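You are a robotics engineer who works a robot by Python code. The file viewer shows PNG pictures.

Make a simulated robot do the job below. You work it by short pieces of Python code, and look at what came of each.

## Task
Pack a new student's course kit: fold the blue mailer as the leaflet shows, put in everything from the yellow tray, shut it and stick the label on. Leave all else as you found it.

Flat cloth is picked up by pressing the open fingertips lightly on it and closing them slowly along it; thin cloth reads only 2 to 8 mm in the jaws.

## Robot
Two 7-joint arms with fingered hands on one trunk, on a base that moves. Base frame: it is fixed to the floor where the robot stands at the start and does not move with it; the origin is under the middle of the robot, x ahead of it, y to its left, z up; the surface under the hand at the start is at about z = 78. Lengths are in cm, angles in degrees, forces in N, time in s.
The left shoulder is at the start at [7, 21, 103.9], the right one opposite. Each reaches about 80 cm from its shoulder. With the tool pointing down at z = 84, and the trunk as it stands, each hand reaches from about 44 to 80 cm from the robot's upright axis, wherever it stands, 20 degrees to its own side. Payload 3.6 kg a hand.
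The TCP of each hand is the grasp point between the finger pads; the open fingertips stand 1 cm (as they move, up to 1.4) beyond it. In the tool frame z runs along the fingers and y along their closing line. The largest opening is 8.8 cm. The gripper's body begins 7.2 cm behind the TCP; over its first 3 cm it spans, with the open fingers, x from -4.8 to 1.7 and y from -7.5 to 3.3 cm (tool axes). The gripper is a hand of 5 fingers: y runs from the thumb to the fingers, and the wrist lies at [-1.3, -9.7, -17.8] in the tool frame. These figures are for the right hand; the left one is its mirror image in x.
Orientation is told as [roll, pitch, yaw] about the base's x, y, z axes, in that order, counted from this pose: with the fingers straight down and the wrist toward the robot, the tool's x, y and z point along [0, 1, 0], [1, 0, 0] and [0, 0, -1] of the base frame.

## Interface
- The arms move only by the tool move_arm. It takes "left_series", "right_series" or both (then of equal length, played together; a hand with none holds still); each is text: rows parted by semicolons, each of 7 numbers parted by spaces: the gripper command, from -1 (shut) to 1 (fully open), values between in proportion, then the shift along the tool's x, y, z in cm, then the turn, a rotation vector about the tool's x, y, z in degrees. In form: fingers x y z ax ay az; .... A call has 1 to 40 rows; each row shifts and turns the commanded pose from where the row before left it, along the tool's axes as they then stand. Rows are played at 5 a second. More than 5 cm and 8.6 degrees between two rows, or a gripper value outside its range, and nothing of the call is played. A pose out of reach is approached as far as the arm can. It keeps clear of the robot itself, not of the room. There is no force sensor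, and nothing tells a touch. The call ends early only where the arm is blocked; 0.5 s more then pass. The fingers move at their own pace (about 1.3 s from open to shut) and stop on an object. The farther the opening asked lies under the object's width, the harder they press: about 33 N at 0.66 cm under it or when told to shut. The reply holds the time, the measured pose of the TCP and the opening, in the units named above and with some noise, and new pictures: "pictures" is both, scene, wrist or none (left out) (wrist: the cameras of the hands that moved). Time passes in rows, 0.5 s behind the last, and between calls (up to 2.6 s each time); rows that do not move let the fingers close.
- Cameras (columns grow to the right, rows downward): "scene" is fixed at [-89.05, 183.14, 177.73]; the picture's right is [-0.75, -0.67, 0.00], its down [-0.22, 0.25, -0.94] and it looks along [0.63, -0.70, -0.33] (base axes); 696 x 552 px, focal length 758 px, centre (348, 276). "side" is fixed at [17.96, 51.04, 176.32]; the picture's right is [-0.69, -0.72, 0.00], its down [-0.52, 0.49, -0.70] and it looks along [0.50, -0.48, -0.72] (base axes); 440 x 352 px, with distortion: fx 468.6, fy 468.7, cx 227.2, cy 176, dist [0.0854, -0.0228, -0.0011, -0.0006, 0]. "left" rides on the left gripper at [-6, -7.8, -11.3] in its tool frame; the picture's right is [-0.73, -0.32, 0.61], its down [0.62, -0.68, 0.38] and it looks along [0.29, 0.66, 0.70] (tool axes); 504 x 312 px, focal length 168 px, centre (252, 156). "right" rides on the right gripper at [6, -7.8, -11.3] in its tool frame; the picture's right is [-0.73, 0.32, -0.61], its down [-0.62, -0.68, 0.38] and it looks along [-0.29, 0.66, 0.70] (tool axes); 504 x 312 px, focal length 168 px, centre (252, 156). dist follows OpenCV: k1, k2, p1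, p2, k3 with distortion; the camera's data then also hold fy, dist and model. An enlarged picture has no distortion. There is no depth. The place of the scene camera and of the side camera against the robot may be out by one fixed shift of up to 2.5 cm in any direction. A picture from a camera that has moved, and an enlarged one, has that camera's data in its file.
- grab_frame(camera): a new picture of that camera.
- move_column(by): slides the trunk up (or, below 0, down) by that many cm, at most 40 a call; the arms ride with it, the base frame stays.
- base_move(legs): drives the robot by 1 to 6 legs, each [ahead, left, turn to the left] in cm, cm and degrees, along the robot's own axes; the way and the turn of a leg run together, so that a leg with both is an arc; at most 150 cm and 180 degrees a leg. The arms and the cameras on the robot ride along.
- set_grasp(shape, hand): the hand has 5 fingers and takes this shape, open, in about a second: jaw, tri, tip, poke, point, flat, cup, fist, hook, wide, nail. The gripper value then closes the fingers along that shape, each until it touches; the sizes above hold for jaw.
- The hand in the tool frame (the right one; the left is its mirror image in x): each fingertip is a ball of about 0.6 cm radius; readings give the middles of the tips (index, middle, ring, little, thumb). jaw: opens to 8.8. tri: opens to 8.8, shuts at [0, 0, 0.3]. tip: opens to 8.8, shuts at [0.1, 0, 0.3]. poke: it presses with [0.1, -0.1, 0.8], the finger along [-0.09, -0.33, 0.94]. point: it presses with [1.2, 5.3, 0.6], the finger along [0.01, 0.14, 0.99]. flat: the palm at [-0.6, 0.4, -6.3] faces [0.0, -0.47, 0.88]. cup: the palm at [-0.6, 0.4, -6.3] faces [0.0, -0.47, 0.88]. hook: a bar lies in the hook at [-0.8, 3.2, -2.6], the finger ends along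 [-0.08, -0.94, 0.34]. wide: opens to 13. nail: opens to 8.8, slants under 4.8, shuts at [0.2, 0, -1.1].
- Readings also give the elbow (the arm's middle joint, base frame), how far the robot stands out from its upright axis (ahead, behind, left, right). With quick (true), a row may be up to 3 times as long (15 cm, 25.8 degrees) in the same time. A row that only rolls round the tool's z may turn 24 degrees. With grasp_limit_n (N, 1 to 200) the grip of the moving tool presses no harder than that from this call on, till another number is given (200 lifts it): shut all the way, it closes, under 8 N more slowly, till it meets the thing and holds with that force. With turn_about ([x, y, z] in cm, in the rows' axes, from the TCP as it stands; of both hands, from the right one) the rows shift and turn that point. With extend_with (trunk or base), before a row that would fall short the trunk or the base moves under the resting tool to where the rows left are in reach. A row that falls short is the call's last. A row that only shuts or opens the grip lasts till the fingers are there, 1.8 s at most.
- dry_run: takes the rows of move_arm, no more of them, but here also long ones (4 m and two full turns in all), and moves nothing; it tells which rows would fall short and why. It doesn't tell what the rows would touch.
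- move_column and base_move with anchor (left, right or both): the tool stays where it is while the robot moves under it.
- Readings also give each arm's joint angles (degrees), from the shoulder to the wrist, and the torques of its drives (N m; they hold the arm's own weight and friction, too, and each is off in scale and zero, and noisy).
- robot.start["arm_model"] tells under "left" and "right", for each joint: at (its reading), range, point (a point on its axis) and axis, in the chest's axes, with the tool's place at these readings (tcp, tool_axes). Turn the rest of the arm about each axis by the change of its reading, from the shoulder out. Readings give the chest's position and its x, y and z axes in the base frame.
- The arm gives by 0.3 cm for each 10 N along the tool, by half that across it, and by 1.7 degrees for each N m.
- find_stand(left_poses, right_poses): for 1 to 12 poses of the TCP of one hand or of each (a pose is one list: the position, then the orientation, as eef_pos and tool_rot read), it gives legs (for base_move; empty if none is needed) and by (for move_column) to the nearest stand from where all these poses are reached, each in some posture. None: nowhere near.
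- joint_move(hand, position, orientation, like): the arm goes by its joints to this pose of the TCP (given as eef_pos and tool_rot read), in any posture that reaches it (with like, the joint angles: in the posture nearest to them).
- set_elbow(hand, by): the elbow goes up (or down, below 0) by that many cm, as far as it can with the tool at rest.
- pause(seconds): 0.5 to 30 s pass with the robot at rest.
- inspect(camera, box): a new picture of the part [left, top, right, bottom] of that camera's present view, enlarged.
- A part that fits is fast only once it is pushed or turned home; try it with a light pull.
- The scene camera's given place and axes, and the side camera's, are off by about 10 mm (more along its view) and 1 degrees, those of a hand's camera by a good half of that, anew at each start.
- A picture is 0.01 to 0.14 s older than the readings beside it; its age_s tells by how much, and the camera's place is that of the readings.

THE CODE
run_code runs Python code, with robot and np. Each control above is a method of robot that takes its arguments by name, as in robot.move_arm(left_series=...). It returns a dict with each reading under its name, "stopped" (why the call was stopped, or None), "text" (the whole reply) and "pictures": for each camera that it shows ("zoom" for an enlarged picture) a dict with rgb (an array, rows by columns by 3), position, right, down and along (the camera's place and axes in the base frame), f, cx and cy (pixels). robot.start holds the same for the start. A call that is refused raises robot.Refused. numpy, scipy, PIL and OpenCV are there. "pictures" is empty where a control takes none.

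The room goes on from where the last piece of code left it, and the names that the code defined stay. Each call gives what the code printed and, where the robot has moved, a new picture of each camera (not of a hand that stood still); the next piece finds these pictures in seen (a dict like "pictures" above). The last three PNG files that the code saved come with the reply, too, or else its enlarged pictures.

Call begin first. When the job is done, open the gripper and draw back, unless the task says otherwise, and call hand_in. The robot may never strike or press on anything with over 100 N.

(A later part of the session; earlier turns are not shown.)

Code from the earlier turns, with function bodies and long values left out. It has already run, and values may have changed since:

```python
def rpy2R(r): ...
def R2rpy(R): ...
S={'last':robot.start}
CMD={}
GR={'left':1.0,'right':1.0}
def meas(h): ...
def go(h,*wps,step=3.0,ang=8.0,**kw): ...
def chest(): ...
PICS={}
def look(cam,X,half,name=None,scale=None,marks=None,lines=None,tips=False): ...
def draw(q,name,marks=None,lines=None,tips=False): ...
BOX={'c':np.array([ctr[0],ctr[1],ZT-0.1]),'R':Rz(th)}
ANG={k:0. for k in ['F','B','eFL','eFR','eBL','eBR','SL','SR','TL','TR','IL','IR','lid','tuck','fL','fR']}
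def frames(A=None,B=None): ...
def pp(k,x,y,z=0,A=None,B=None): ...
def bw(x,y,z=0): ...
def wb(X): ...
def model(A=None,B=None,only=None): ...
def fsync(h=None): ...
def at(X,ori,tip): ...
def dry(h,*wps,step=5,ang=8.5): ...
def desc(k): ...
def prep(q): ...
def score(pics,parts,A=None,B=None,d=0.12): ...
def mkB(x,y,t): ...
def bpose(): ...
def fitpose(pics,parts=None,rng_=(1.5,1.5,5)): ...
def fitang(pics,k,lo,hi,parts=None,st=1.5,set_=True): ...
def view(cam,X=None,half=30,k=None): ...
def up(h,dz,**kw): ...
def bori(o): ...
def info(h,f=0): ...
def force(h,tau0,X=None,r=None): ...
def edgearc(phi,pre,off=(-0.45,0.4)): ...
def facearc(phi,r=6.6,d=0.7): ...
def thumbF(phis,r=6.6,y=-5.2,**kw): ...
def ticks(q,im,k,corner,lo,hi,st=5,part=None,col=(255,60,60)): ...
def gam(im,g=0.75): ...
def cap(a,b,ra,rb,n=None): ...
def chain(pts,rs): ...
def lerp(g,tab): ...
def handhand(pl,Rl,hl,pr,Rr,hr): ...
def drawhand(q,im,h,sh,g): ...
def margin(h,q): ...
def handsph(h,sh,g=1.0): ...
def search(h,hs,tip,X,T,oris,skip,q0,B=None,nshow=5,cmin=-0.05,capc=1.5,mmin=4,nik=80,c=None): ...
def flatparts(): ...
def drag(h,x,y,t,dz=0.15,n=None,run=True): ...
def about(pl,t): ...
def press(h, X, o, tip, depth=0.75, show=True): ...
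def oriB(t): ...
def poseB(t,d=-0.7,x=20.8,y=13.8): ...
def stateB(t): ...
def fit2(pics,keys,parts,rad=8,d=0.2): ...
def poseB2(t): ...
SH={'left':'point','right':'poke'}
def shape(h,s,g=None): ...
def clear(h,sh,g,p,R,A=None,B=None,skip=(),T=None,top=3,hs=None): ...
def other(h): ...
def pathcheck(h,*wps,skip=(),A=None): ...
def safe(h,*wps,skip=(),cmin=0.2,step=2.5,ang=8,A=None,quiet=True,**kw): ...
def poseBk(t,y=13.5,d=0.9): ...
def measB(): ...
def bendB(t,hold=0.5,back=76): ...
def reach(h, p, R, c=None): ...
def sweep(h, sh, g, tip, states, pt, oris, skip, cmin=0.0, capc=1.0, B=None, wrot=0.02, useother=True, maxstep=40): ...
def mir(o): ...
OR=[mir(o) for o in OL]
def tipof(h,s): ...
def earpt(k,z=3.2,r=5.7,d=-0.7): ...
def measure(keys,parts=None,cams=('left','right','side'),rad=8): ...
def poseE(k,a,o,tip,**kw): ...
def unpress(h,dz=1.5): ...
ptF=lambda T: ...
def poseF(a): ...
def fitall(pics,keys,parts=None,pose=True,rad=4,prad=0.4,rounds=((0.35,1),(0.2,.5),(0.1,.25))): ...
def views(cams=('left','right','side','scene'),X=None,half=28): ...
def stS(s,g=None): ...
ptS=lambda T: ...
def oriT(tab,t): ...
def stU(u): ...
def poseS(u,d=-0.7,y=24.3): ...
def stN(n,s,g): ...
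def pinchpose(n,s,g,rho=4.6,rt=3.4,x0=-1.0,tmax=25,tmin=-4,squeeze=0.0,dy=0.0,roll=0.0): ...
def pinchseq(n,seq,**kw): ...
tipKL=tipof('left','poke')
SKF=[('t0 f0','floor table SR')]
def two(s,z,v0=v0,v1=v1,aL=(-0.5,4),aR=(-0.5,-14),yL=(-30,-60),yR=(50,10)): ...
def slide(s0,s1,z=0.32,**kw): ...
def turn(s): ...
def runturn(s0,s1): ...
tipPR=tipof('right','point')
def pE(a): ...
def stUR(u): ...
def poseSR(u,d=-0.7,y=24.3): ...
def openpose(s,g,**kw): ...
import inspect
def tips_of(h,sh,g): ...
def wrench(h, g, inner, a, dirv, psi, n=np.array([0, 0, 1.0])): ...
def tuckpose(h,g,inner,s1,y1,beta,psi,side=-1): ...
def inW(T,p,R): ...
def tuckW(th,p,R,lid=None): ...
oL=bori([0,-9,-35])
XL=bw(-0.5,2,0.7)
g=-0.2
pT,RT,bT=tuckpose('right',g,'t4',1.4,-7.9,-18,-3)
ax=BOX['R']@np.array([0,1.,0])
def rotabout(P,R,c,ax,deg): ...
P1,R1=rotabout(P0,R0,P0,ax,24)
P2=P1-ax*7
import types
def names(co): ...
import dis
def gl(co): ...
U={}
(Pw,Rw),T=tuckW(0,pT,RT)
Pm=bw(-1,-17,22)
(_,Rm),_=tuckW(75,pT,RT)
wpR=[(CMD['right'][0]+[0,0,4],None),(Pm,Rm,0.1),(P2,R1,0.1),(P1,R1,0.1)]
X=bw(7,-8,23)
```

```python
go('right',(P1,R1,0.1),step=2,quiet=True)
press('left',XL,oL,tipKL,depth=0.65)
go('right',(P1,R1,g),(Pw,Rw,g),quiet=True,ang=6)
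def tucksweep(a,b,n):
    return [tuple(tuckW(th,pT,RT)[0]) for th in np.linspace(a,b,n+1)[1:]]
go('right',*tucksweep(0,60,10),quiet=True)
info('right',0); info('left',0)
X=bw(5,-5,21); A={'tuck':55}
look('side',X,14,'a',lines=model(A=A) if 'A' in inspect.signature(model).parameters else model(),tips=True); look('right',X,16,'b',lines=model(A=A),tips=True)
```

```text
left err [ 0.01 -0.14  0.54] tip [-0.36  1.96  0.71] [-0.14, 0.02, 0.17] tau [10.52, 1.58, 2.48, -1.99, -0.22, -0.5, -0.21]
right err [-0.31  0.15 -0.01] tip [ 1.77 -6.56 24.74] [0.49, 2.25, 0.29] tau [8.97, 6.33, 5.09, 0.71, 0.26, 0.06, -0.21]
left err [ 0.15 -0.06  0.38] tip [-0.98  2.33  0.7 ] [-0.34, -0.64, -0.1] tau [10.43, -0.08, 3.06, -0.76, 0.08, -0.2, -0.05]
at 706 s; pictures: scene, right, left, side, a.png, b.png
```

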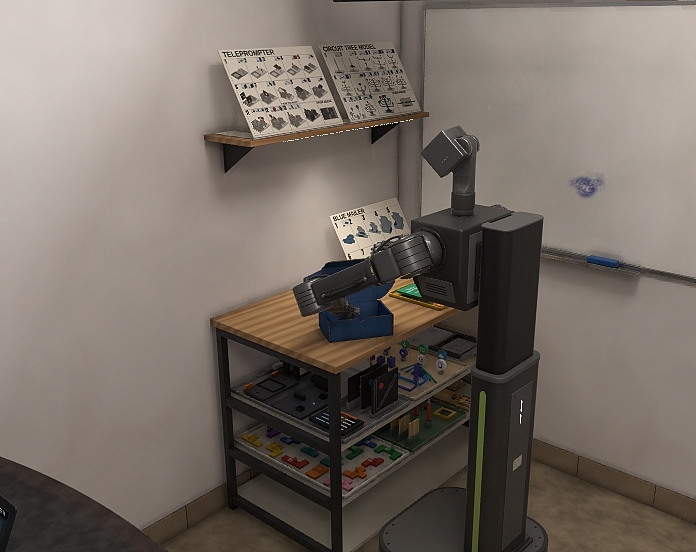

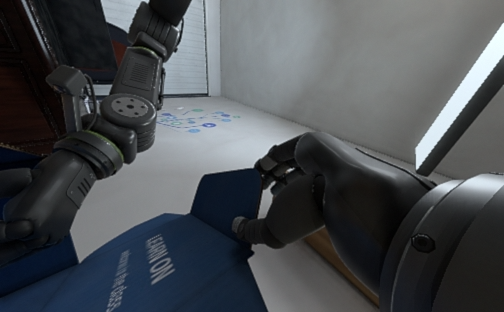

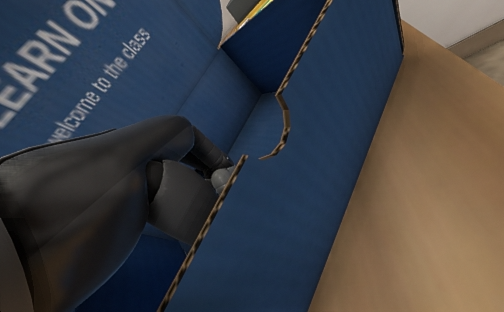

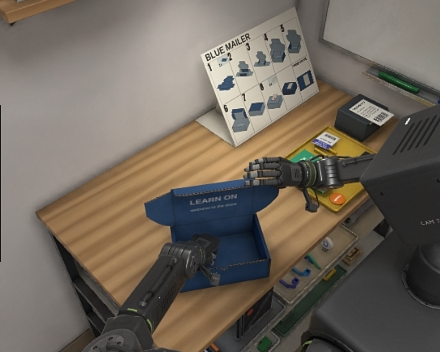

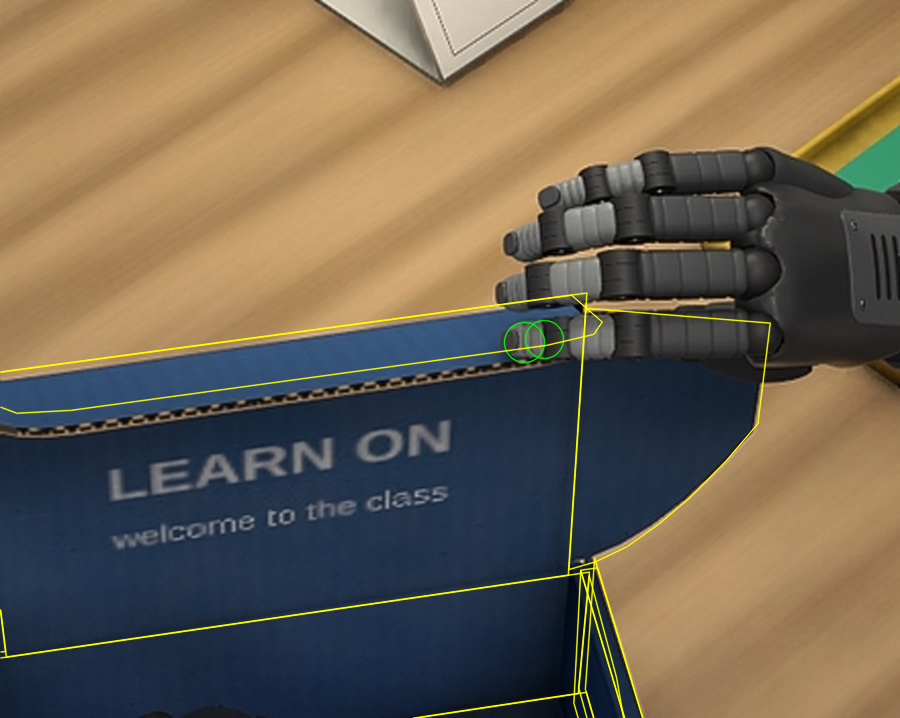

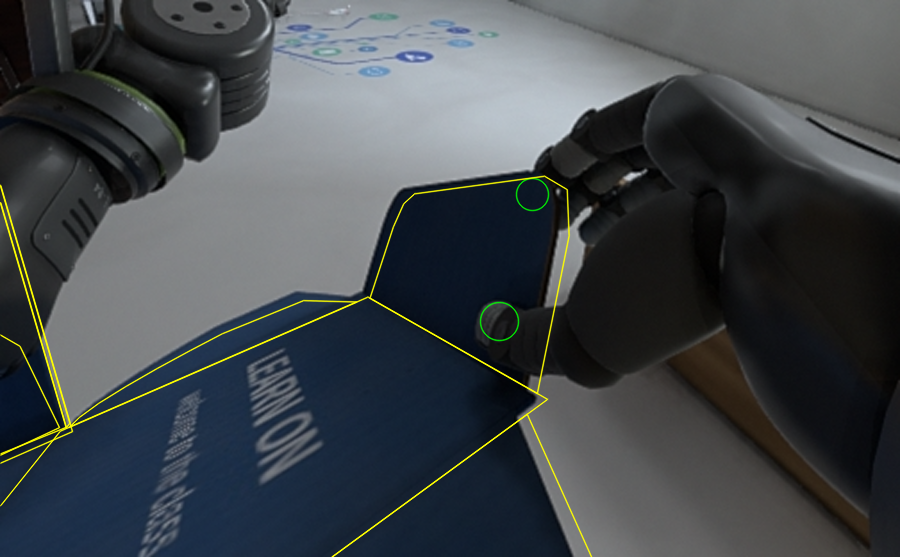

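```python
go('right',*tucksweep(60,114,8),quiet=True)
info('right',0); info('left',0)
X=bw(5,-5,21); A={'tuck':110}
look('side',X,14,'a',lines=model(A=A),tips=True); look('right',X,16,'b',lines=model(A=A),tips=True)
go('right',*tucksweep(114,66,7),quiet=True); info('left',0)
unpress('left')
look('right',X,16,'c',lines=model(A={'tuck':72}),tips=True)
```

```text
right err [-0.26  0.09  0.  ] tip [ 0.79 -6.44 19.59] [0.56, 2.46, 0.37] tau [11.52, 5.16, 5.81, 0.97, 0.79, 0.13, -0.25]
left err [ 0.08 -0.14  0.39] tip [-0.99  2.23  0.71] [-0.34, -0.64, -0.1] tau [10.39, 0.82, 3.11, -0.7, 0.19, -0.27, -0.08]
left err [ 0.08 -0.14  0.43] tip [-0.99  2.23  0.75] [-0.34, -0.64, -0.1] tau [10.02, 0.67, 2.63, -0.76, 0.04, -0.31, -0.08]
at 712 s; pictures: scene, right, left, side, a.png, b.png, c.png
```

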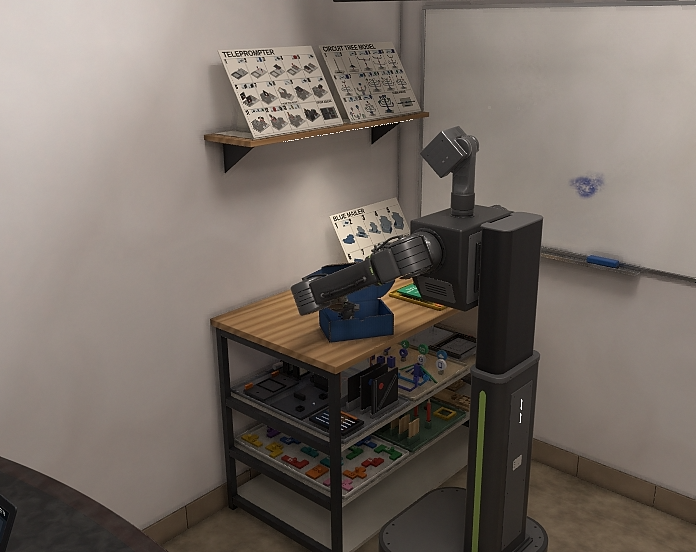

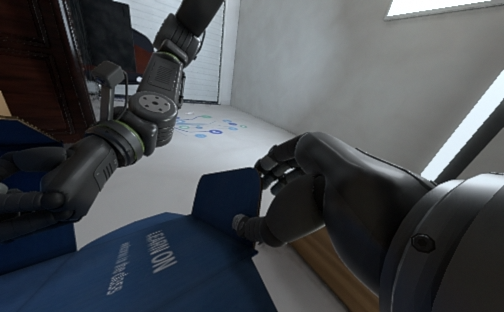

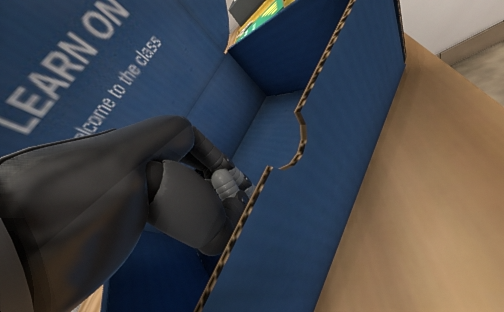

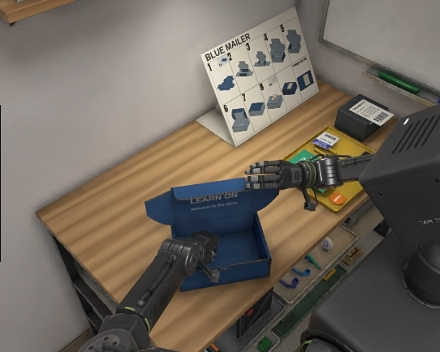

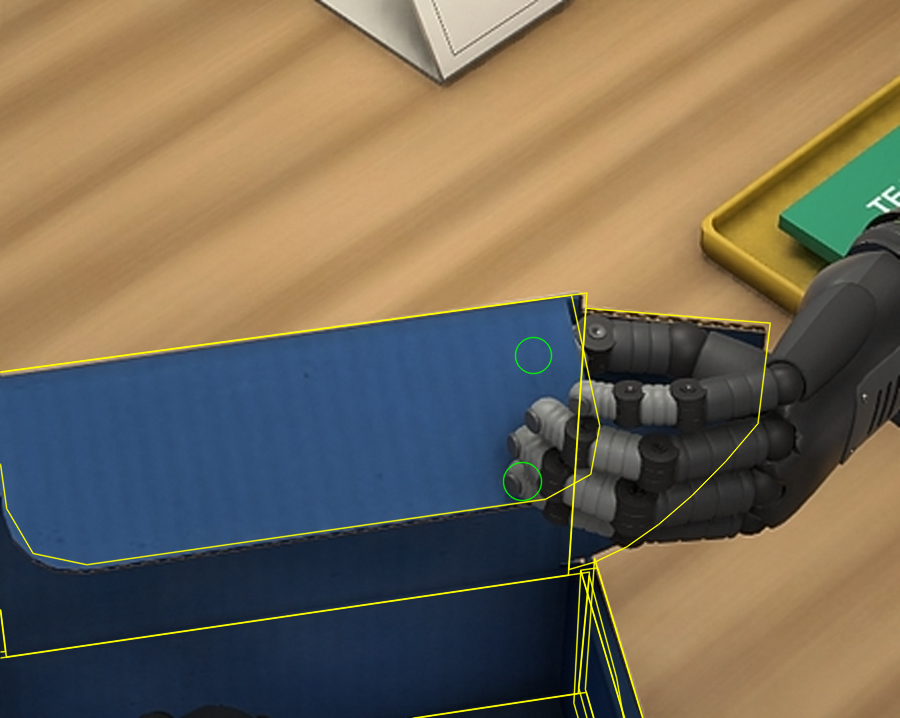

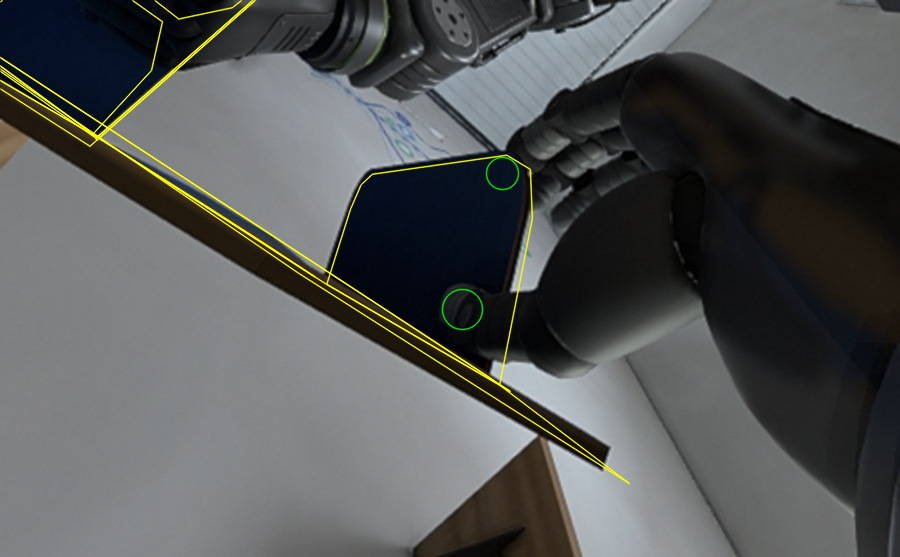

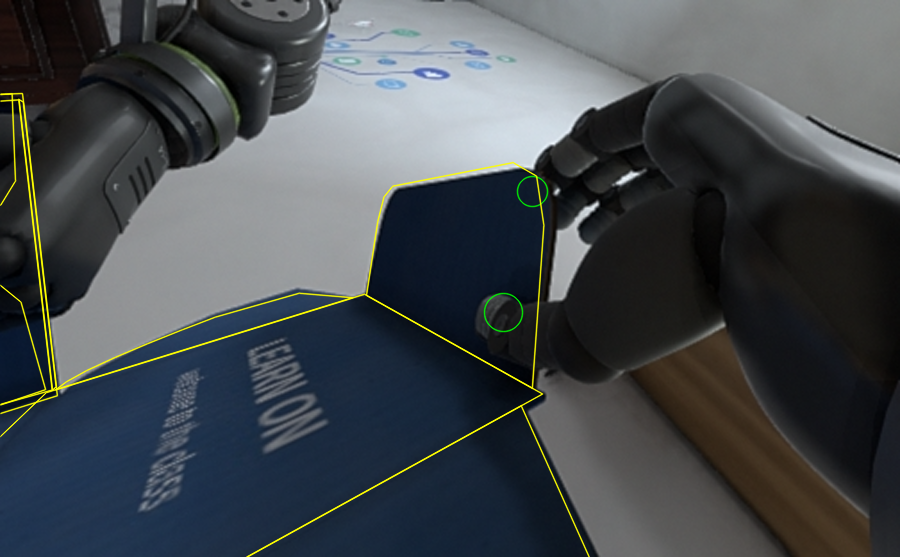

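```python
Pc,Rc_=CMD['right']; Pl,Rl=rotabout(Pc,Rc_,Pc,ax,20)
ANG['tuck']=68
pathcheck('right',(Pl,Rl,0.1),(Pl-ax*9,Rl,0.1))
go('right',(Pl,Rl,0.1),(Pl-ax*9,Rl,0.1),quiet=True)
X=bw(4,0,14); look('side',X,22,'a'); look('right',X,24,'b'); look('scene',X,22,'c')
fitall([PICS[k] for k in 'abc'],['lid','tuck','fR','fL'],parts=['floor','F','B','SL','SR','lid','tuck','fL','fR'],rad=5)
for k in 'abc': draw(PICS[k],k+'.png',None,model(),True)
```

```text
path right (0.21, 't4', 'tuck', '1/18') other hand (13.4, 't4', 'palm')
pose [ 66.49   6.19 -32.86] {'lid': -2.5, 'tuck': 67.5, 'fR': -0.1, 'fL': 1.6}
at 713 s; pictures: scene, right, side, a.png, b.png, c.png
```

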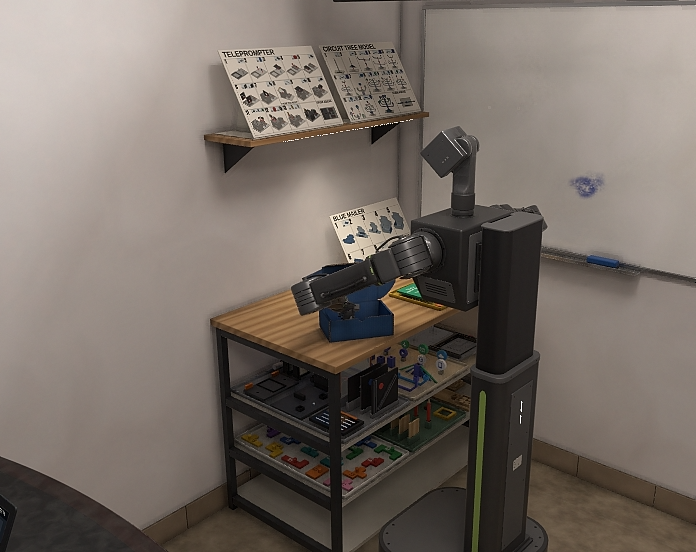

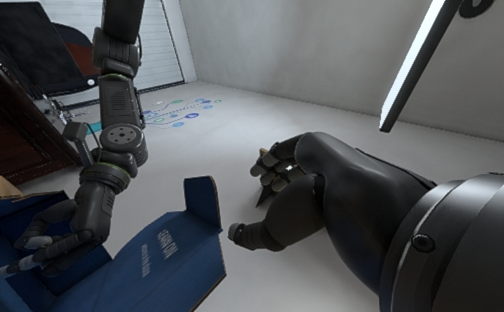

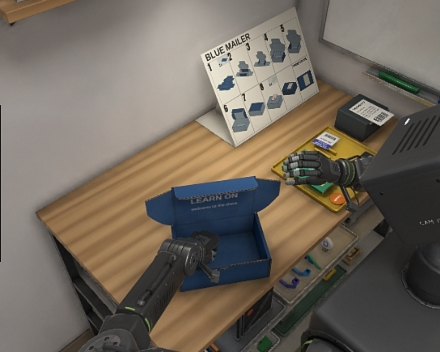

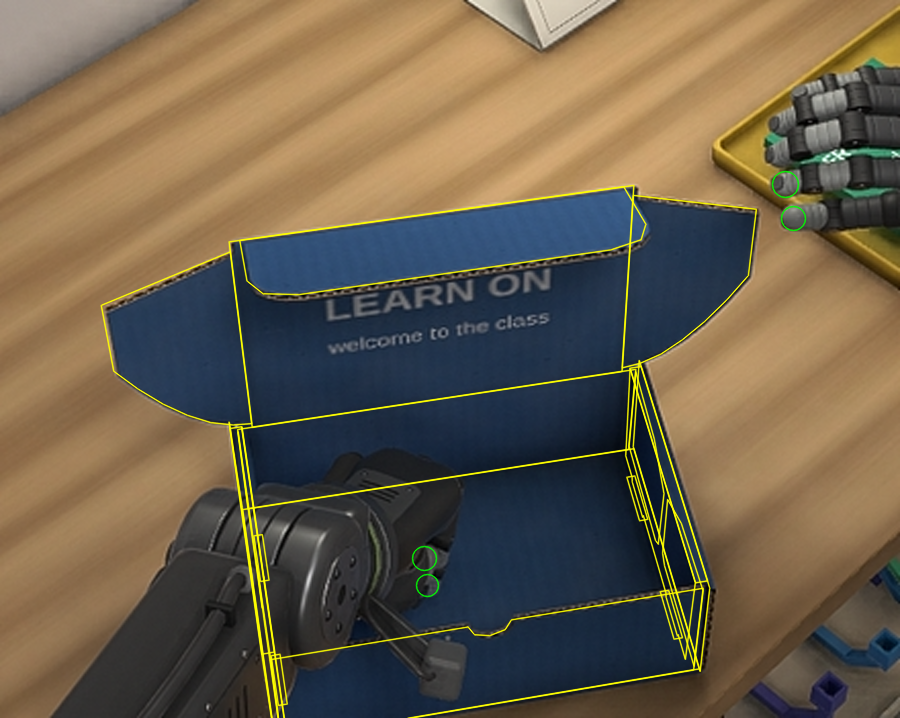

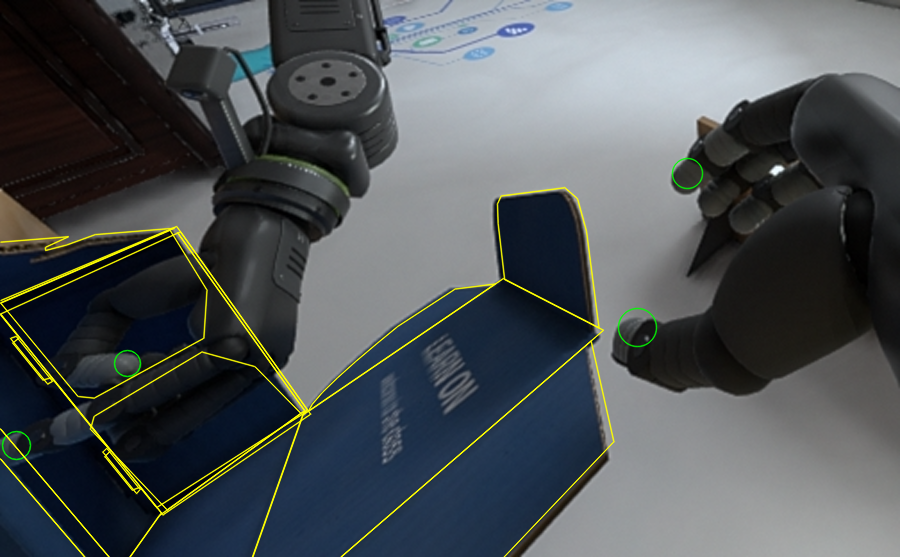

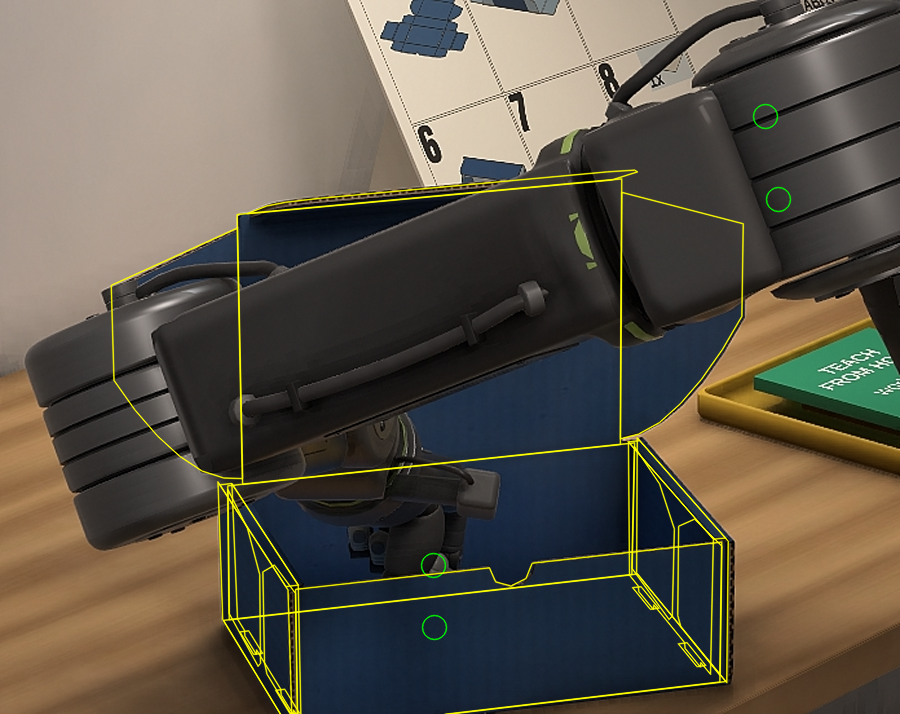

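```python
print(len(OR),OR[:3],OR[-3:])
tipJ=np.array([0,0,0.3])
oH=bori([0,0,-35]); XH=bw(-1,-1,0.7)
Ph,Rh=at(XH,oH,tipJ)
for A in [{}, {'fR':125,'lid':0},{'fR':50,'lid':20}]:
    print(clear('left','jaw',-1,Ph,Rh,A=A,skip=[('t0 t1 t2 t4 f0 f1 f2 f4 t3','floor table')]))
def lidlean(th): return float(np.interp(th,[0,10,45,70,95,125],[-2.5,-2,9,7,0,-4]))
sts=[{'fR':th,'lid':lidlean(th)} for th in [0,20,45,70,95,110,125]]
ptR=lambda T:(T['fR']@[20.3,-14.3,-0.7,1])[:3]
oris=[(r,p_,y) for r in range(-40,81,20) for p_ in range(-80,21,20) for y in range(0,181,15)]
keep=CMD['left'],SH['left'],GR['left']; CMD['left']=(Ph,Rh); SH['left']='jaw'; GR['left']=-1
try: OFR=sweep('right','point',1,tipPR,sts,ptR,oris,[('t0','fR')],cmin=0.0,wrot=0.03)
finally: CMD['left'],SH['left'],GR['left']=keep
```

```text
315 [(75, -30, 105), (75, -30, 90), (75, -30, 75)] [(-15, 30, 15), (-15, 30, 0), (-15, 30, -20)]
[(1.95, 'f3', 'floor'), (2.15, 'f3', 'table'), (2.77, 'palm', 'F')]
[(1.95, 'f3', 'floor'), (2.15, 'f3', 'table'), (2.77, 'palm', 'F')]
[(-1.78, 'wrist', 'tuck'), (1.95, 'f3', 'floor'), (2.15, 'f3', 'table')]
   {'fR': 0, 'lid': -2.5} (80, 0, 45) ([(0.34, 'f0', 'fR'), (3.95, 't0', 'lid')], 25)
   {'fR': 20, 'lid': 1.1428571428571428} (80, 0, 45) ([(0.52, 'f0', 'fR'), (3.9, 't0', 'lid')], 28)
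   {'fR': 45, 'lid': 9.0} (80, 0, 45) ([(0.65, 'f0', 'fR'), (3.91, 't0', 'lid')], 31)
   {'fR': 70, 'lid': 7.0} (80, 0, 45) ([(0.67, 'f0', 'fR'), (3.93, 't0', 'lid')], 35)
   {'fR': 95, 'lid': 0.0} (80, 0, 45) ([(0.55, 'f0', 'fR'), (3.48, 'f0', 'lid')], 37)
   {'fR': 110, 'lid': -2.0} (80, 0, 45) ([(0.43, 'f0', 'fR'), (2.95, 'f0', 'lid')], 39)
   {'fR': 125, 'lid': -4.0} (80, 0, 45) ([(0.29, 'f0', 'fR'), (2.19, 'f0', 'lid')], 40)
at 713 s; pictures: none, as the robot has not moved
```

```python
SKJ=[('t0 t1 t2 t4 f0 f1 f2 f4 t3 f3','floor table')]
hsJ=handsph('left','jaw',-1); Ts=[frames(A) for A in [{}, {'fR':125,'lid':0},{'fR':50,'lid':20}]]
out=[]
for x in [-4,-3,-2,-1]:
  for y in [-2,0]:
    for pit in [-20,-10,0]:
      for yaw in [-35,-55,-75]:
        P,R=at(bw(x,y,0.7),bori([0,pit,yaw]),tipJ); c=min(clear('left',None,None,P,R,T=T,hs=hsJ,skip=SKJ)[0] for T in Ts)
        out.append((c,x,y,pit,yaw,round(reach('left',P,R))))
out.sort(reverse=True); print(*out[:10],sep='\n')
```

```text
((1.24, 'palm', 'F'), -1, 0, -10, -35, 76)
((1.24, 'palm', 'F'), -1, -2, -10, -35, 75)
((1.03, 'f4', 'F'), -2, -2, -10, -35, 73)
((0.85, 'f4', 'F'), -2, 0, -10, -35, 75)
((0.71, 'f4', 'F'), -3, 0, -10, -55, 57)
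((0.69, 'wrist', 'TL'), -1, -2, -20, -75, 25)
((0.69, 'wrist', 'TL'), -2, -2, -20, -75, 27)
((0.69, 'wrist', 'TL'), -3, -2, -20, -75, 29)
((0.51, 'wrist', 'tuck'), -3, -2, -10, -55, 59)
((0.49, 'wrist', 'tuck'), -2, 0, -10, -55, 55)
at 713 s; pictures: none, as the robot has not moved
```

```python
oH=bori([0,-10,-35]); XH=bw(-1.4,-1,0.7)
safe('left',at(bw(-2,2,8),oL,tipKL),at(bw(-6,2,13),oL,tipKL),skip=SKF)
print(clear('left','jaw',1,*CMD['left']))
shape('left','jaw',-1)
safe('left',at(bw(-3,-1,11),oH,tipJ),at(XH+[0,0,4],oH,tipJ),at(XH+[0,0,1.0],oH,tipJ),skip=SKJ)
oFR=bori([80,0,45])
def poseFR(th,d=4.55,lid=None,xf=20.3): return at(pp('fR',xf,-9.75-d,-0.7,A={'fR':th,'lid':lidlean(th) if lid is None else lid}),oFR,tipPR)
Ps,Rs_=poseFR(0); bx=BOX['R'][:,0]; by=BOX['R'][:,1]
go('right',(CMD['right'][0]-by*7,None),quiet=True)
shape('right','point',1)
safe('right',(Ps+bx*1.5-by*7+[0,0,2],Rs_),(Ps+bx*1.2,Rs_))
X=bw(5,-11,13); look('side',X,14,'a',lines=model(),tips=True); look('right',X,14,'b',lines=model(),tips=True)
```

```text
path left (1.83, 'f4', 'F', '3/20') other hand (16.7, 'palm', 't0')
dry left 4 ok
[(3.7, 'palm', 'tuck'), (5.14, 't4', 'F'), (6.19, 't3', 'lid')]
path left (1.71, 'f4', 'F', '22/22') other hand (13.7, 'palm', 't0')
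dry left 4 ok
path right (1.16, 't0', 'fR', '40/40') other hand (14.1, 't0', 'palm')
dry right 16 ok
at 730 s; pictures: scene, right, left, side, a.png, b.png
```

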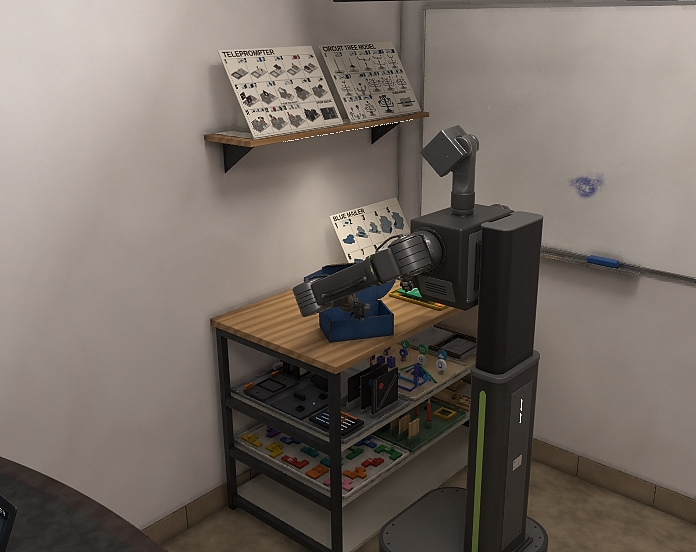

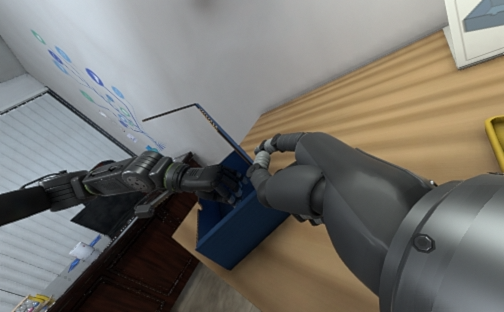

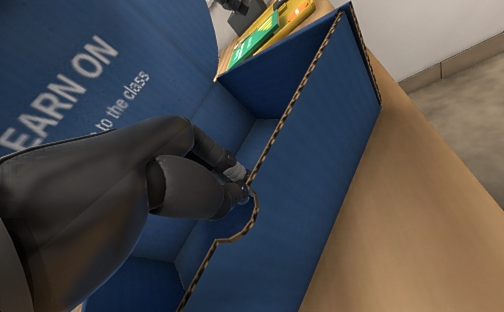

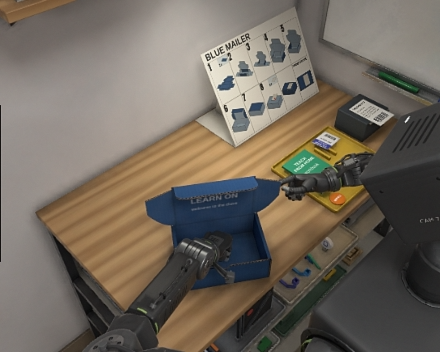

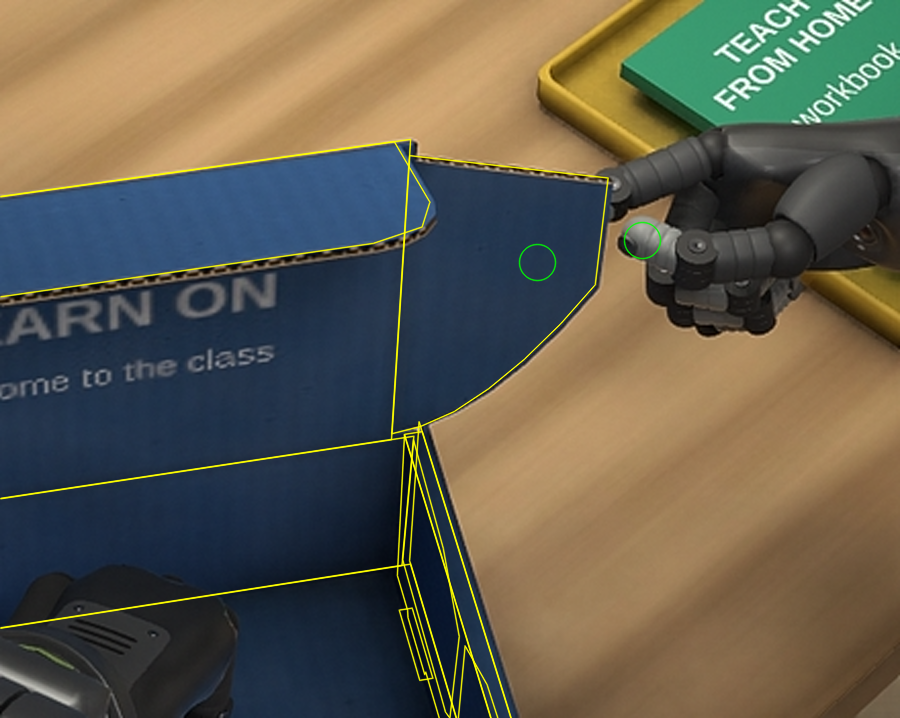

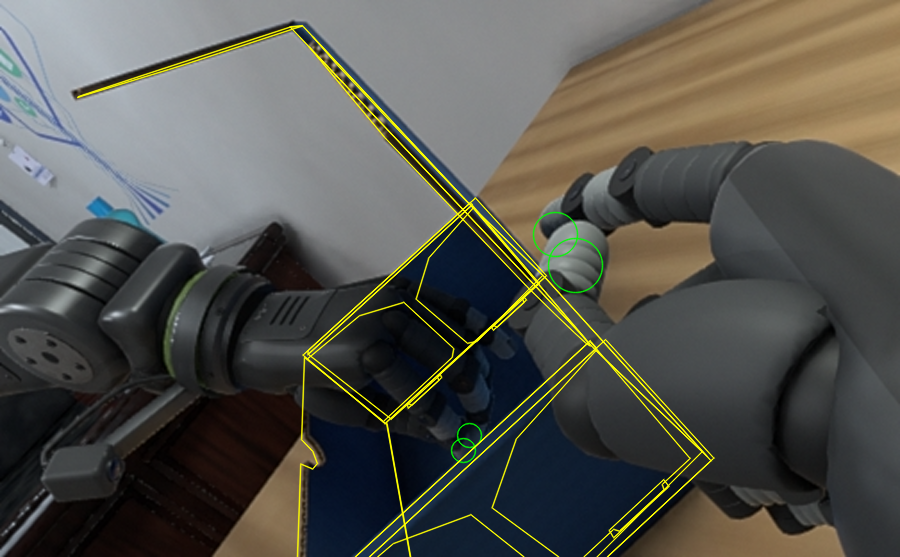

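```python
tau0=np.array(S['last']['left_joint torques'])
press('left',XH+[0,0,0.1],oH,tipJ,depth=0.65); print(force('left',tau0).round(1),S['last']['left_fingertips'])
go('right',*[poseFR(th) for th in np.arange(0,91,10)],quiet=True)
info('right');info('left'); print(force('left',tau0).round(1))
A={'fR':90,'lid':1}
X=bw(4,-9,13); look('side',X,14,'a',lines=model(A=A),tips=True); look('right',X,14,'b',lines=model(A=A),tips=True); look('left',X,14,'c',lines=model(A=A),tips=True)
```

```text
left err [0.09 0.01 0.46] tip [-1.7  -1.24  0.74] [-0.46, -0.1, 0.15] tau [8.8, -0.97, 1.4, 0.25, 0.55, -0.59, 0.0]
[-2.7 -0.2 -8.5] [[-0.46, -0.1, 0.15], [0.89, 0.14, 0.12], [2.31, 0.3, -0.02], [3.65, 3.07, -0.98], [0.08, 0.41, -0.05]]
right err [-0.22 -0.07  0.08] tip [  1.23 -10.9   12.72] [1.11, 4.86, 0.2] tau [8.09, 5.4, 4.13, 1.58, 0.21, 0.42, 0.04]
left err [-0.08  0.    0.29] tip [-1.83 -1.34  0.57] [-0.46, -0.1, 0.15] tau [9.93, -1.1, 2.79, -0.23, 0.14, -0.24, -0.06]
[ 0.6 -1.7 -8.6]
at 736 s; pictures: scene, right, left, side, a.png, b.png, c.png
```

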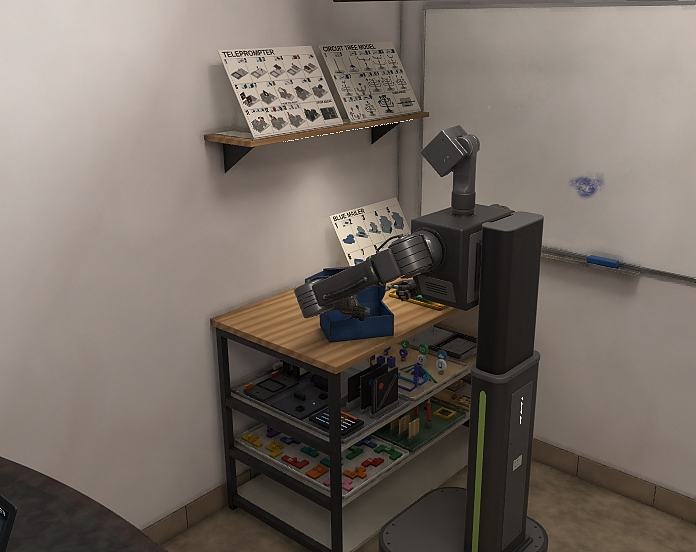

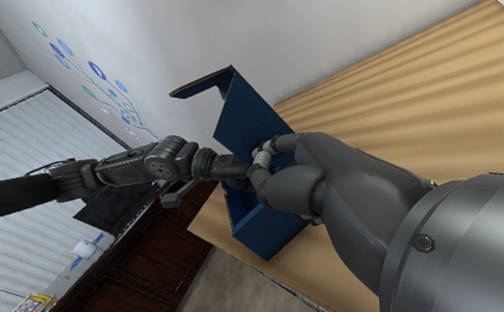

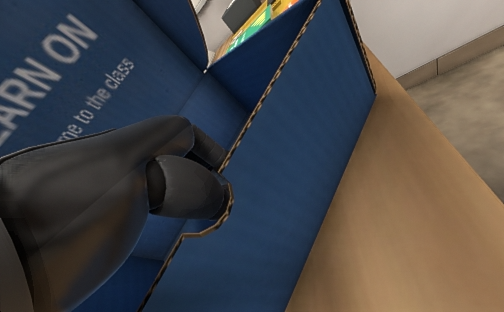

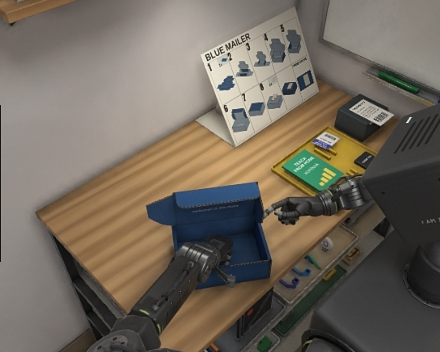

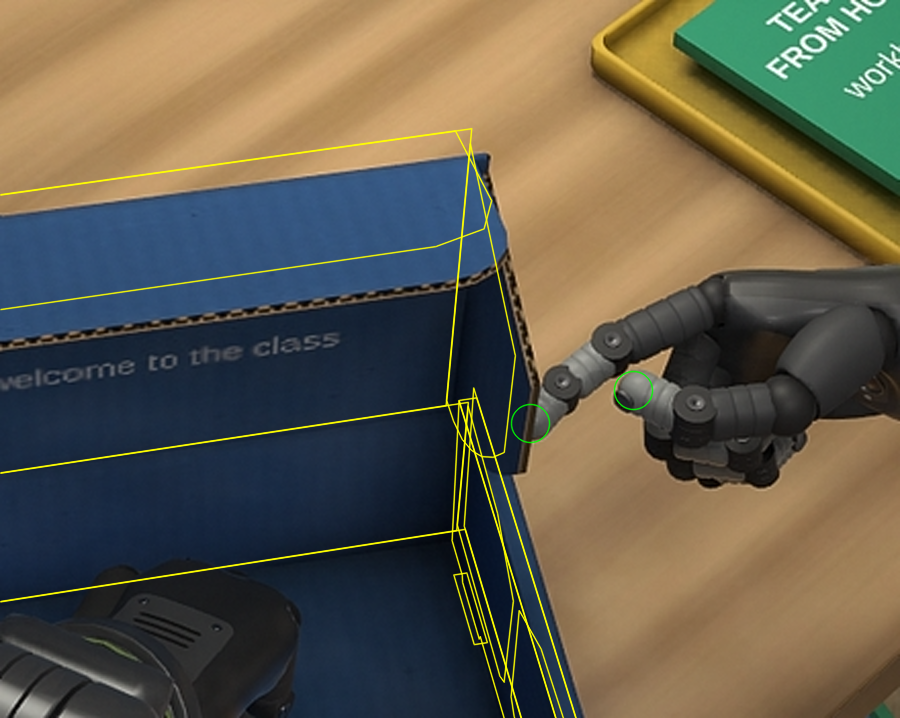

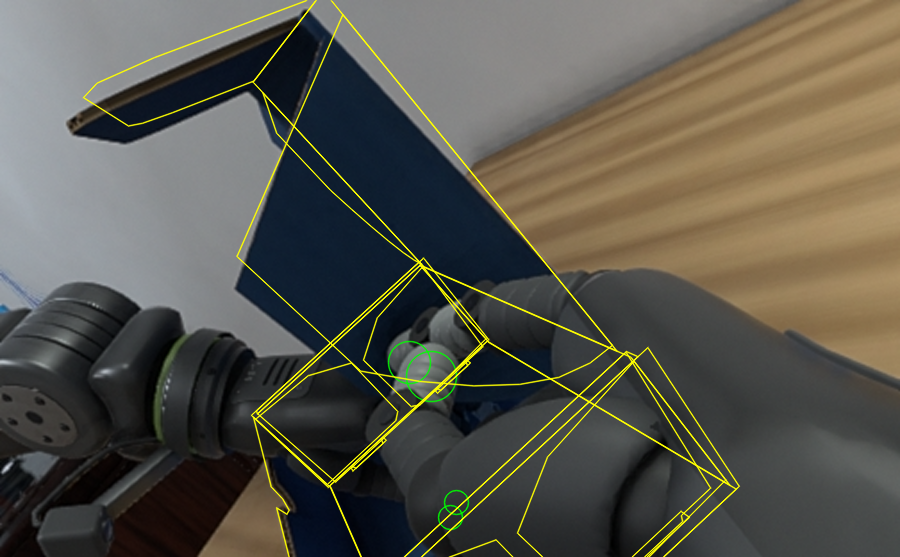

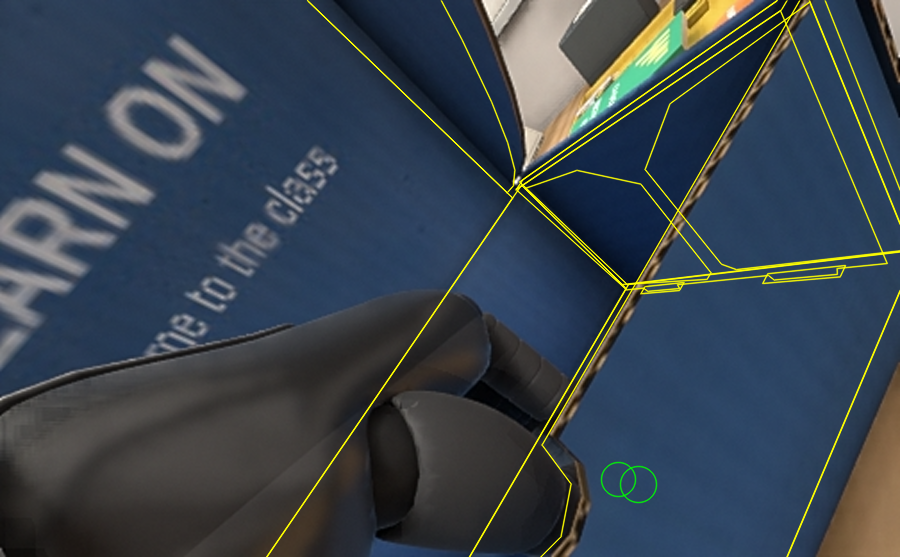

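```python
up('left',-0.2)
go('right',*[poseFR(th,d=d) for th,d in [(98,4.4),(106,4.3),(114,4.2),(122,4.15),(128,4.1)]],quiet=True)
info('right');info('left'); print(force('left',tau0).round(1))
X=bw(4,-8,13); look('side',X,14,'a'); look('right',X,14,'b'); look('left',X,14,'c')
ANG.update(fR=120,lid=0)
fitall([PICS[k] for k in 'abc'],['lid','fR'],parts=['floor','F','B','SR','lid','tuck','fR'],rad=6)
for k in 'abc': draw(PICS[k],k+'.png',None,model(),True)
```

```text
right err [-0.32  0.    0.07] tip [ 2.87 -8.07 13.27] [1.22, 5.2, 0.04] tau [8.58, 5.52, 4.86, 0.95, 0.72, 0.12, 0.0]
left err [-0.07 -0.02  0.48] tip [-1.81 -1.35  0.56] [-0.46, -0.1, 0.15] tau [8.53, 0.03, 1.03, -1.03, 0.16, -0.61, -0.16]
[  0.9  -1.4 -12.2]
pose [ 67.18   5.36 -33.51] {'lid': 0.0, 'fR': 117.2}
at 738 s; pictures: scene, right, side, a.png, b.png, c.png
```

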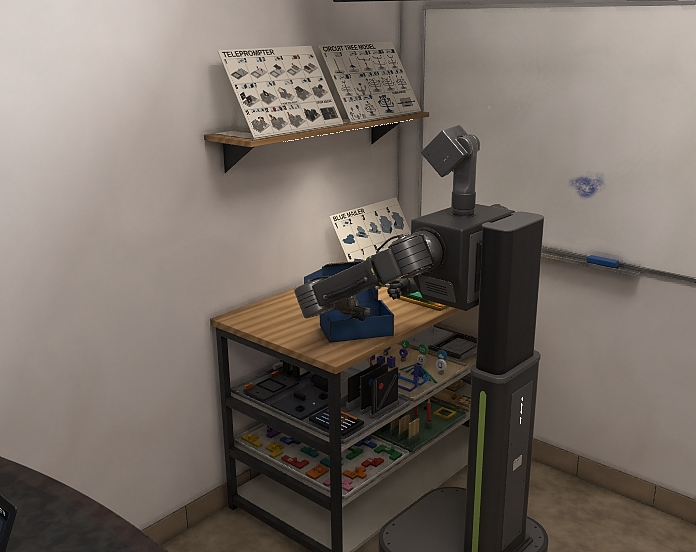

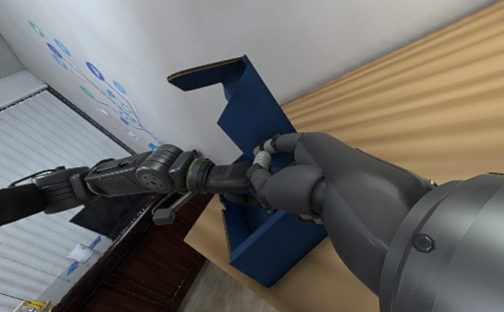

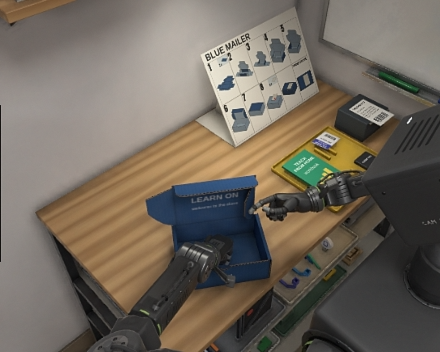

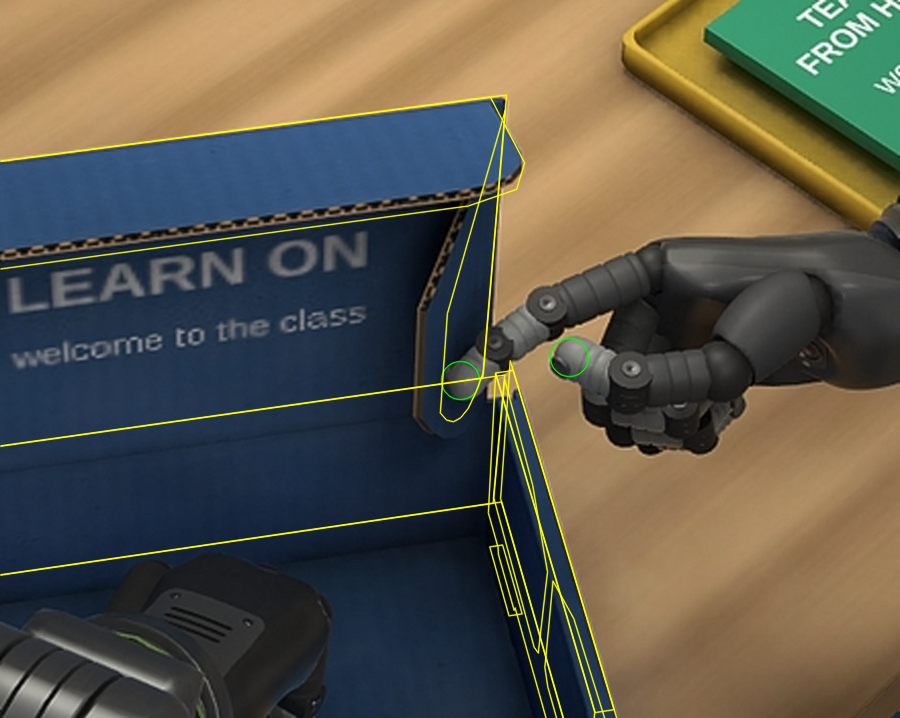

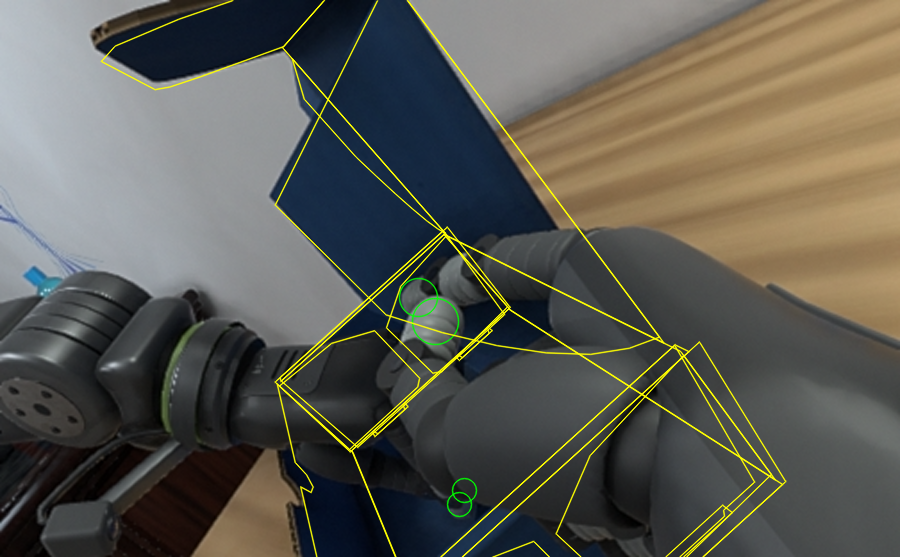

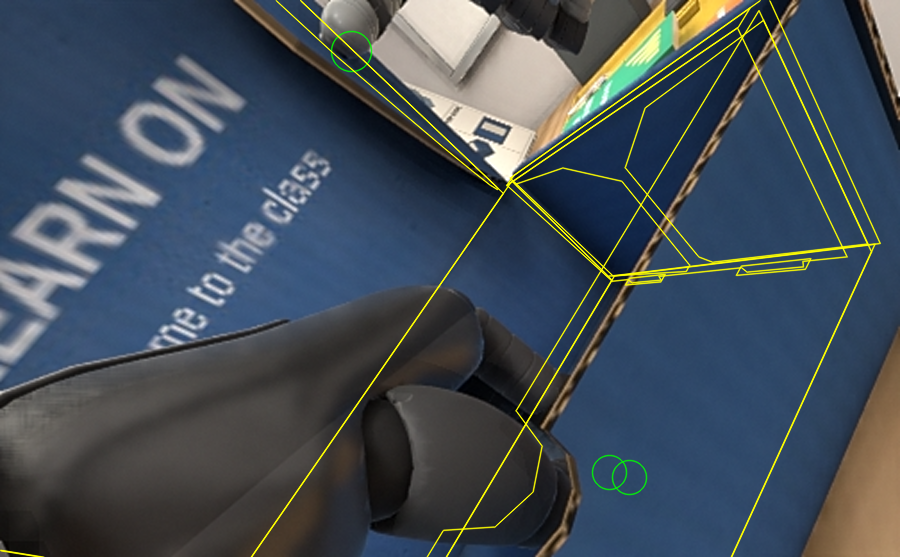

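```python
BOX.update(mkB(66.49,6.19,-32.86))
go('right',*[poseFR(th,d=4.3,lid=-3) for th in [115,100,85,70]],quiet=True)
unpress('left')
go('right',(CMD['right'][0]-by*5,None),quiet=True)
X=bw(3,0,13); look('side',X,20,'a'); look('right',X,22,'b'); look('left',bw(4,-8,11),14,'c')
ANG.update(fR=84,lid=-3)
fitall([PICS[k] for k in 'ab'],['lid','fR'],parts=['floor','F','B','SR','SL','lid','tuck','fR','fL'],rad=5,prad=0.2)
for k in 'abc': draw(PICS[k],k+'.png',None,model(),True)
```

```text
pose [ 66.56   5.82 -32.31] {'lid': -3.0, 'fR': 83.1}
at 742 s; pictures: scene, right, left, side, a.png, b.png, c.png
```

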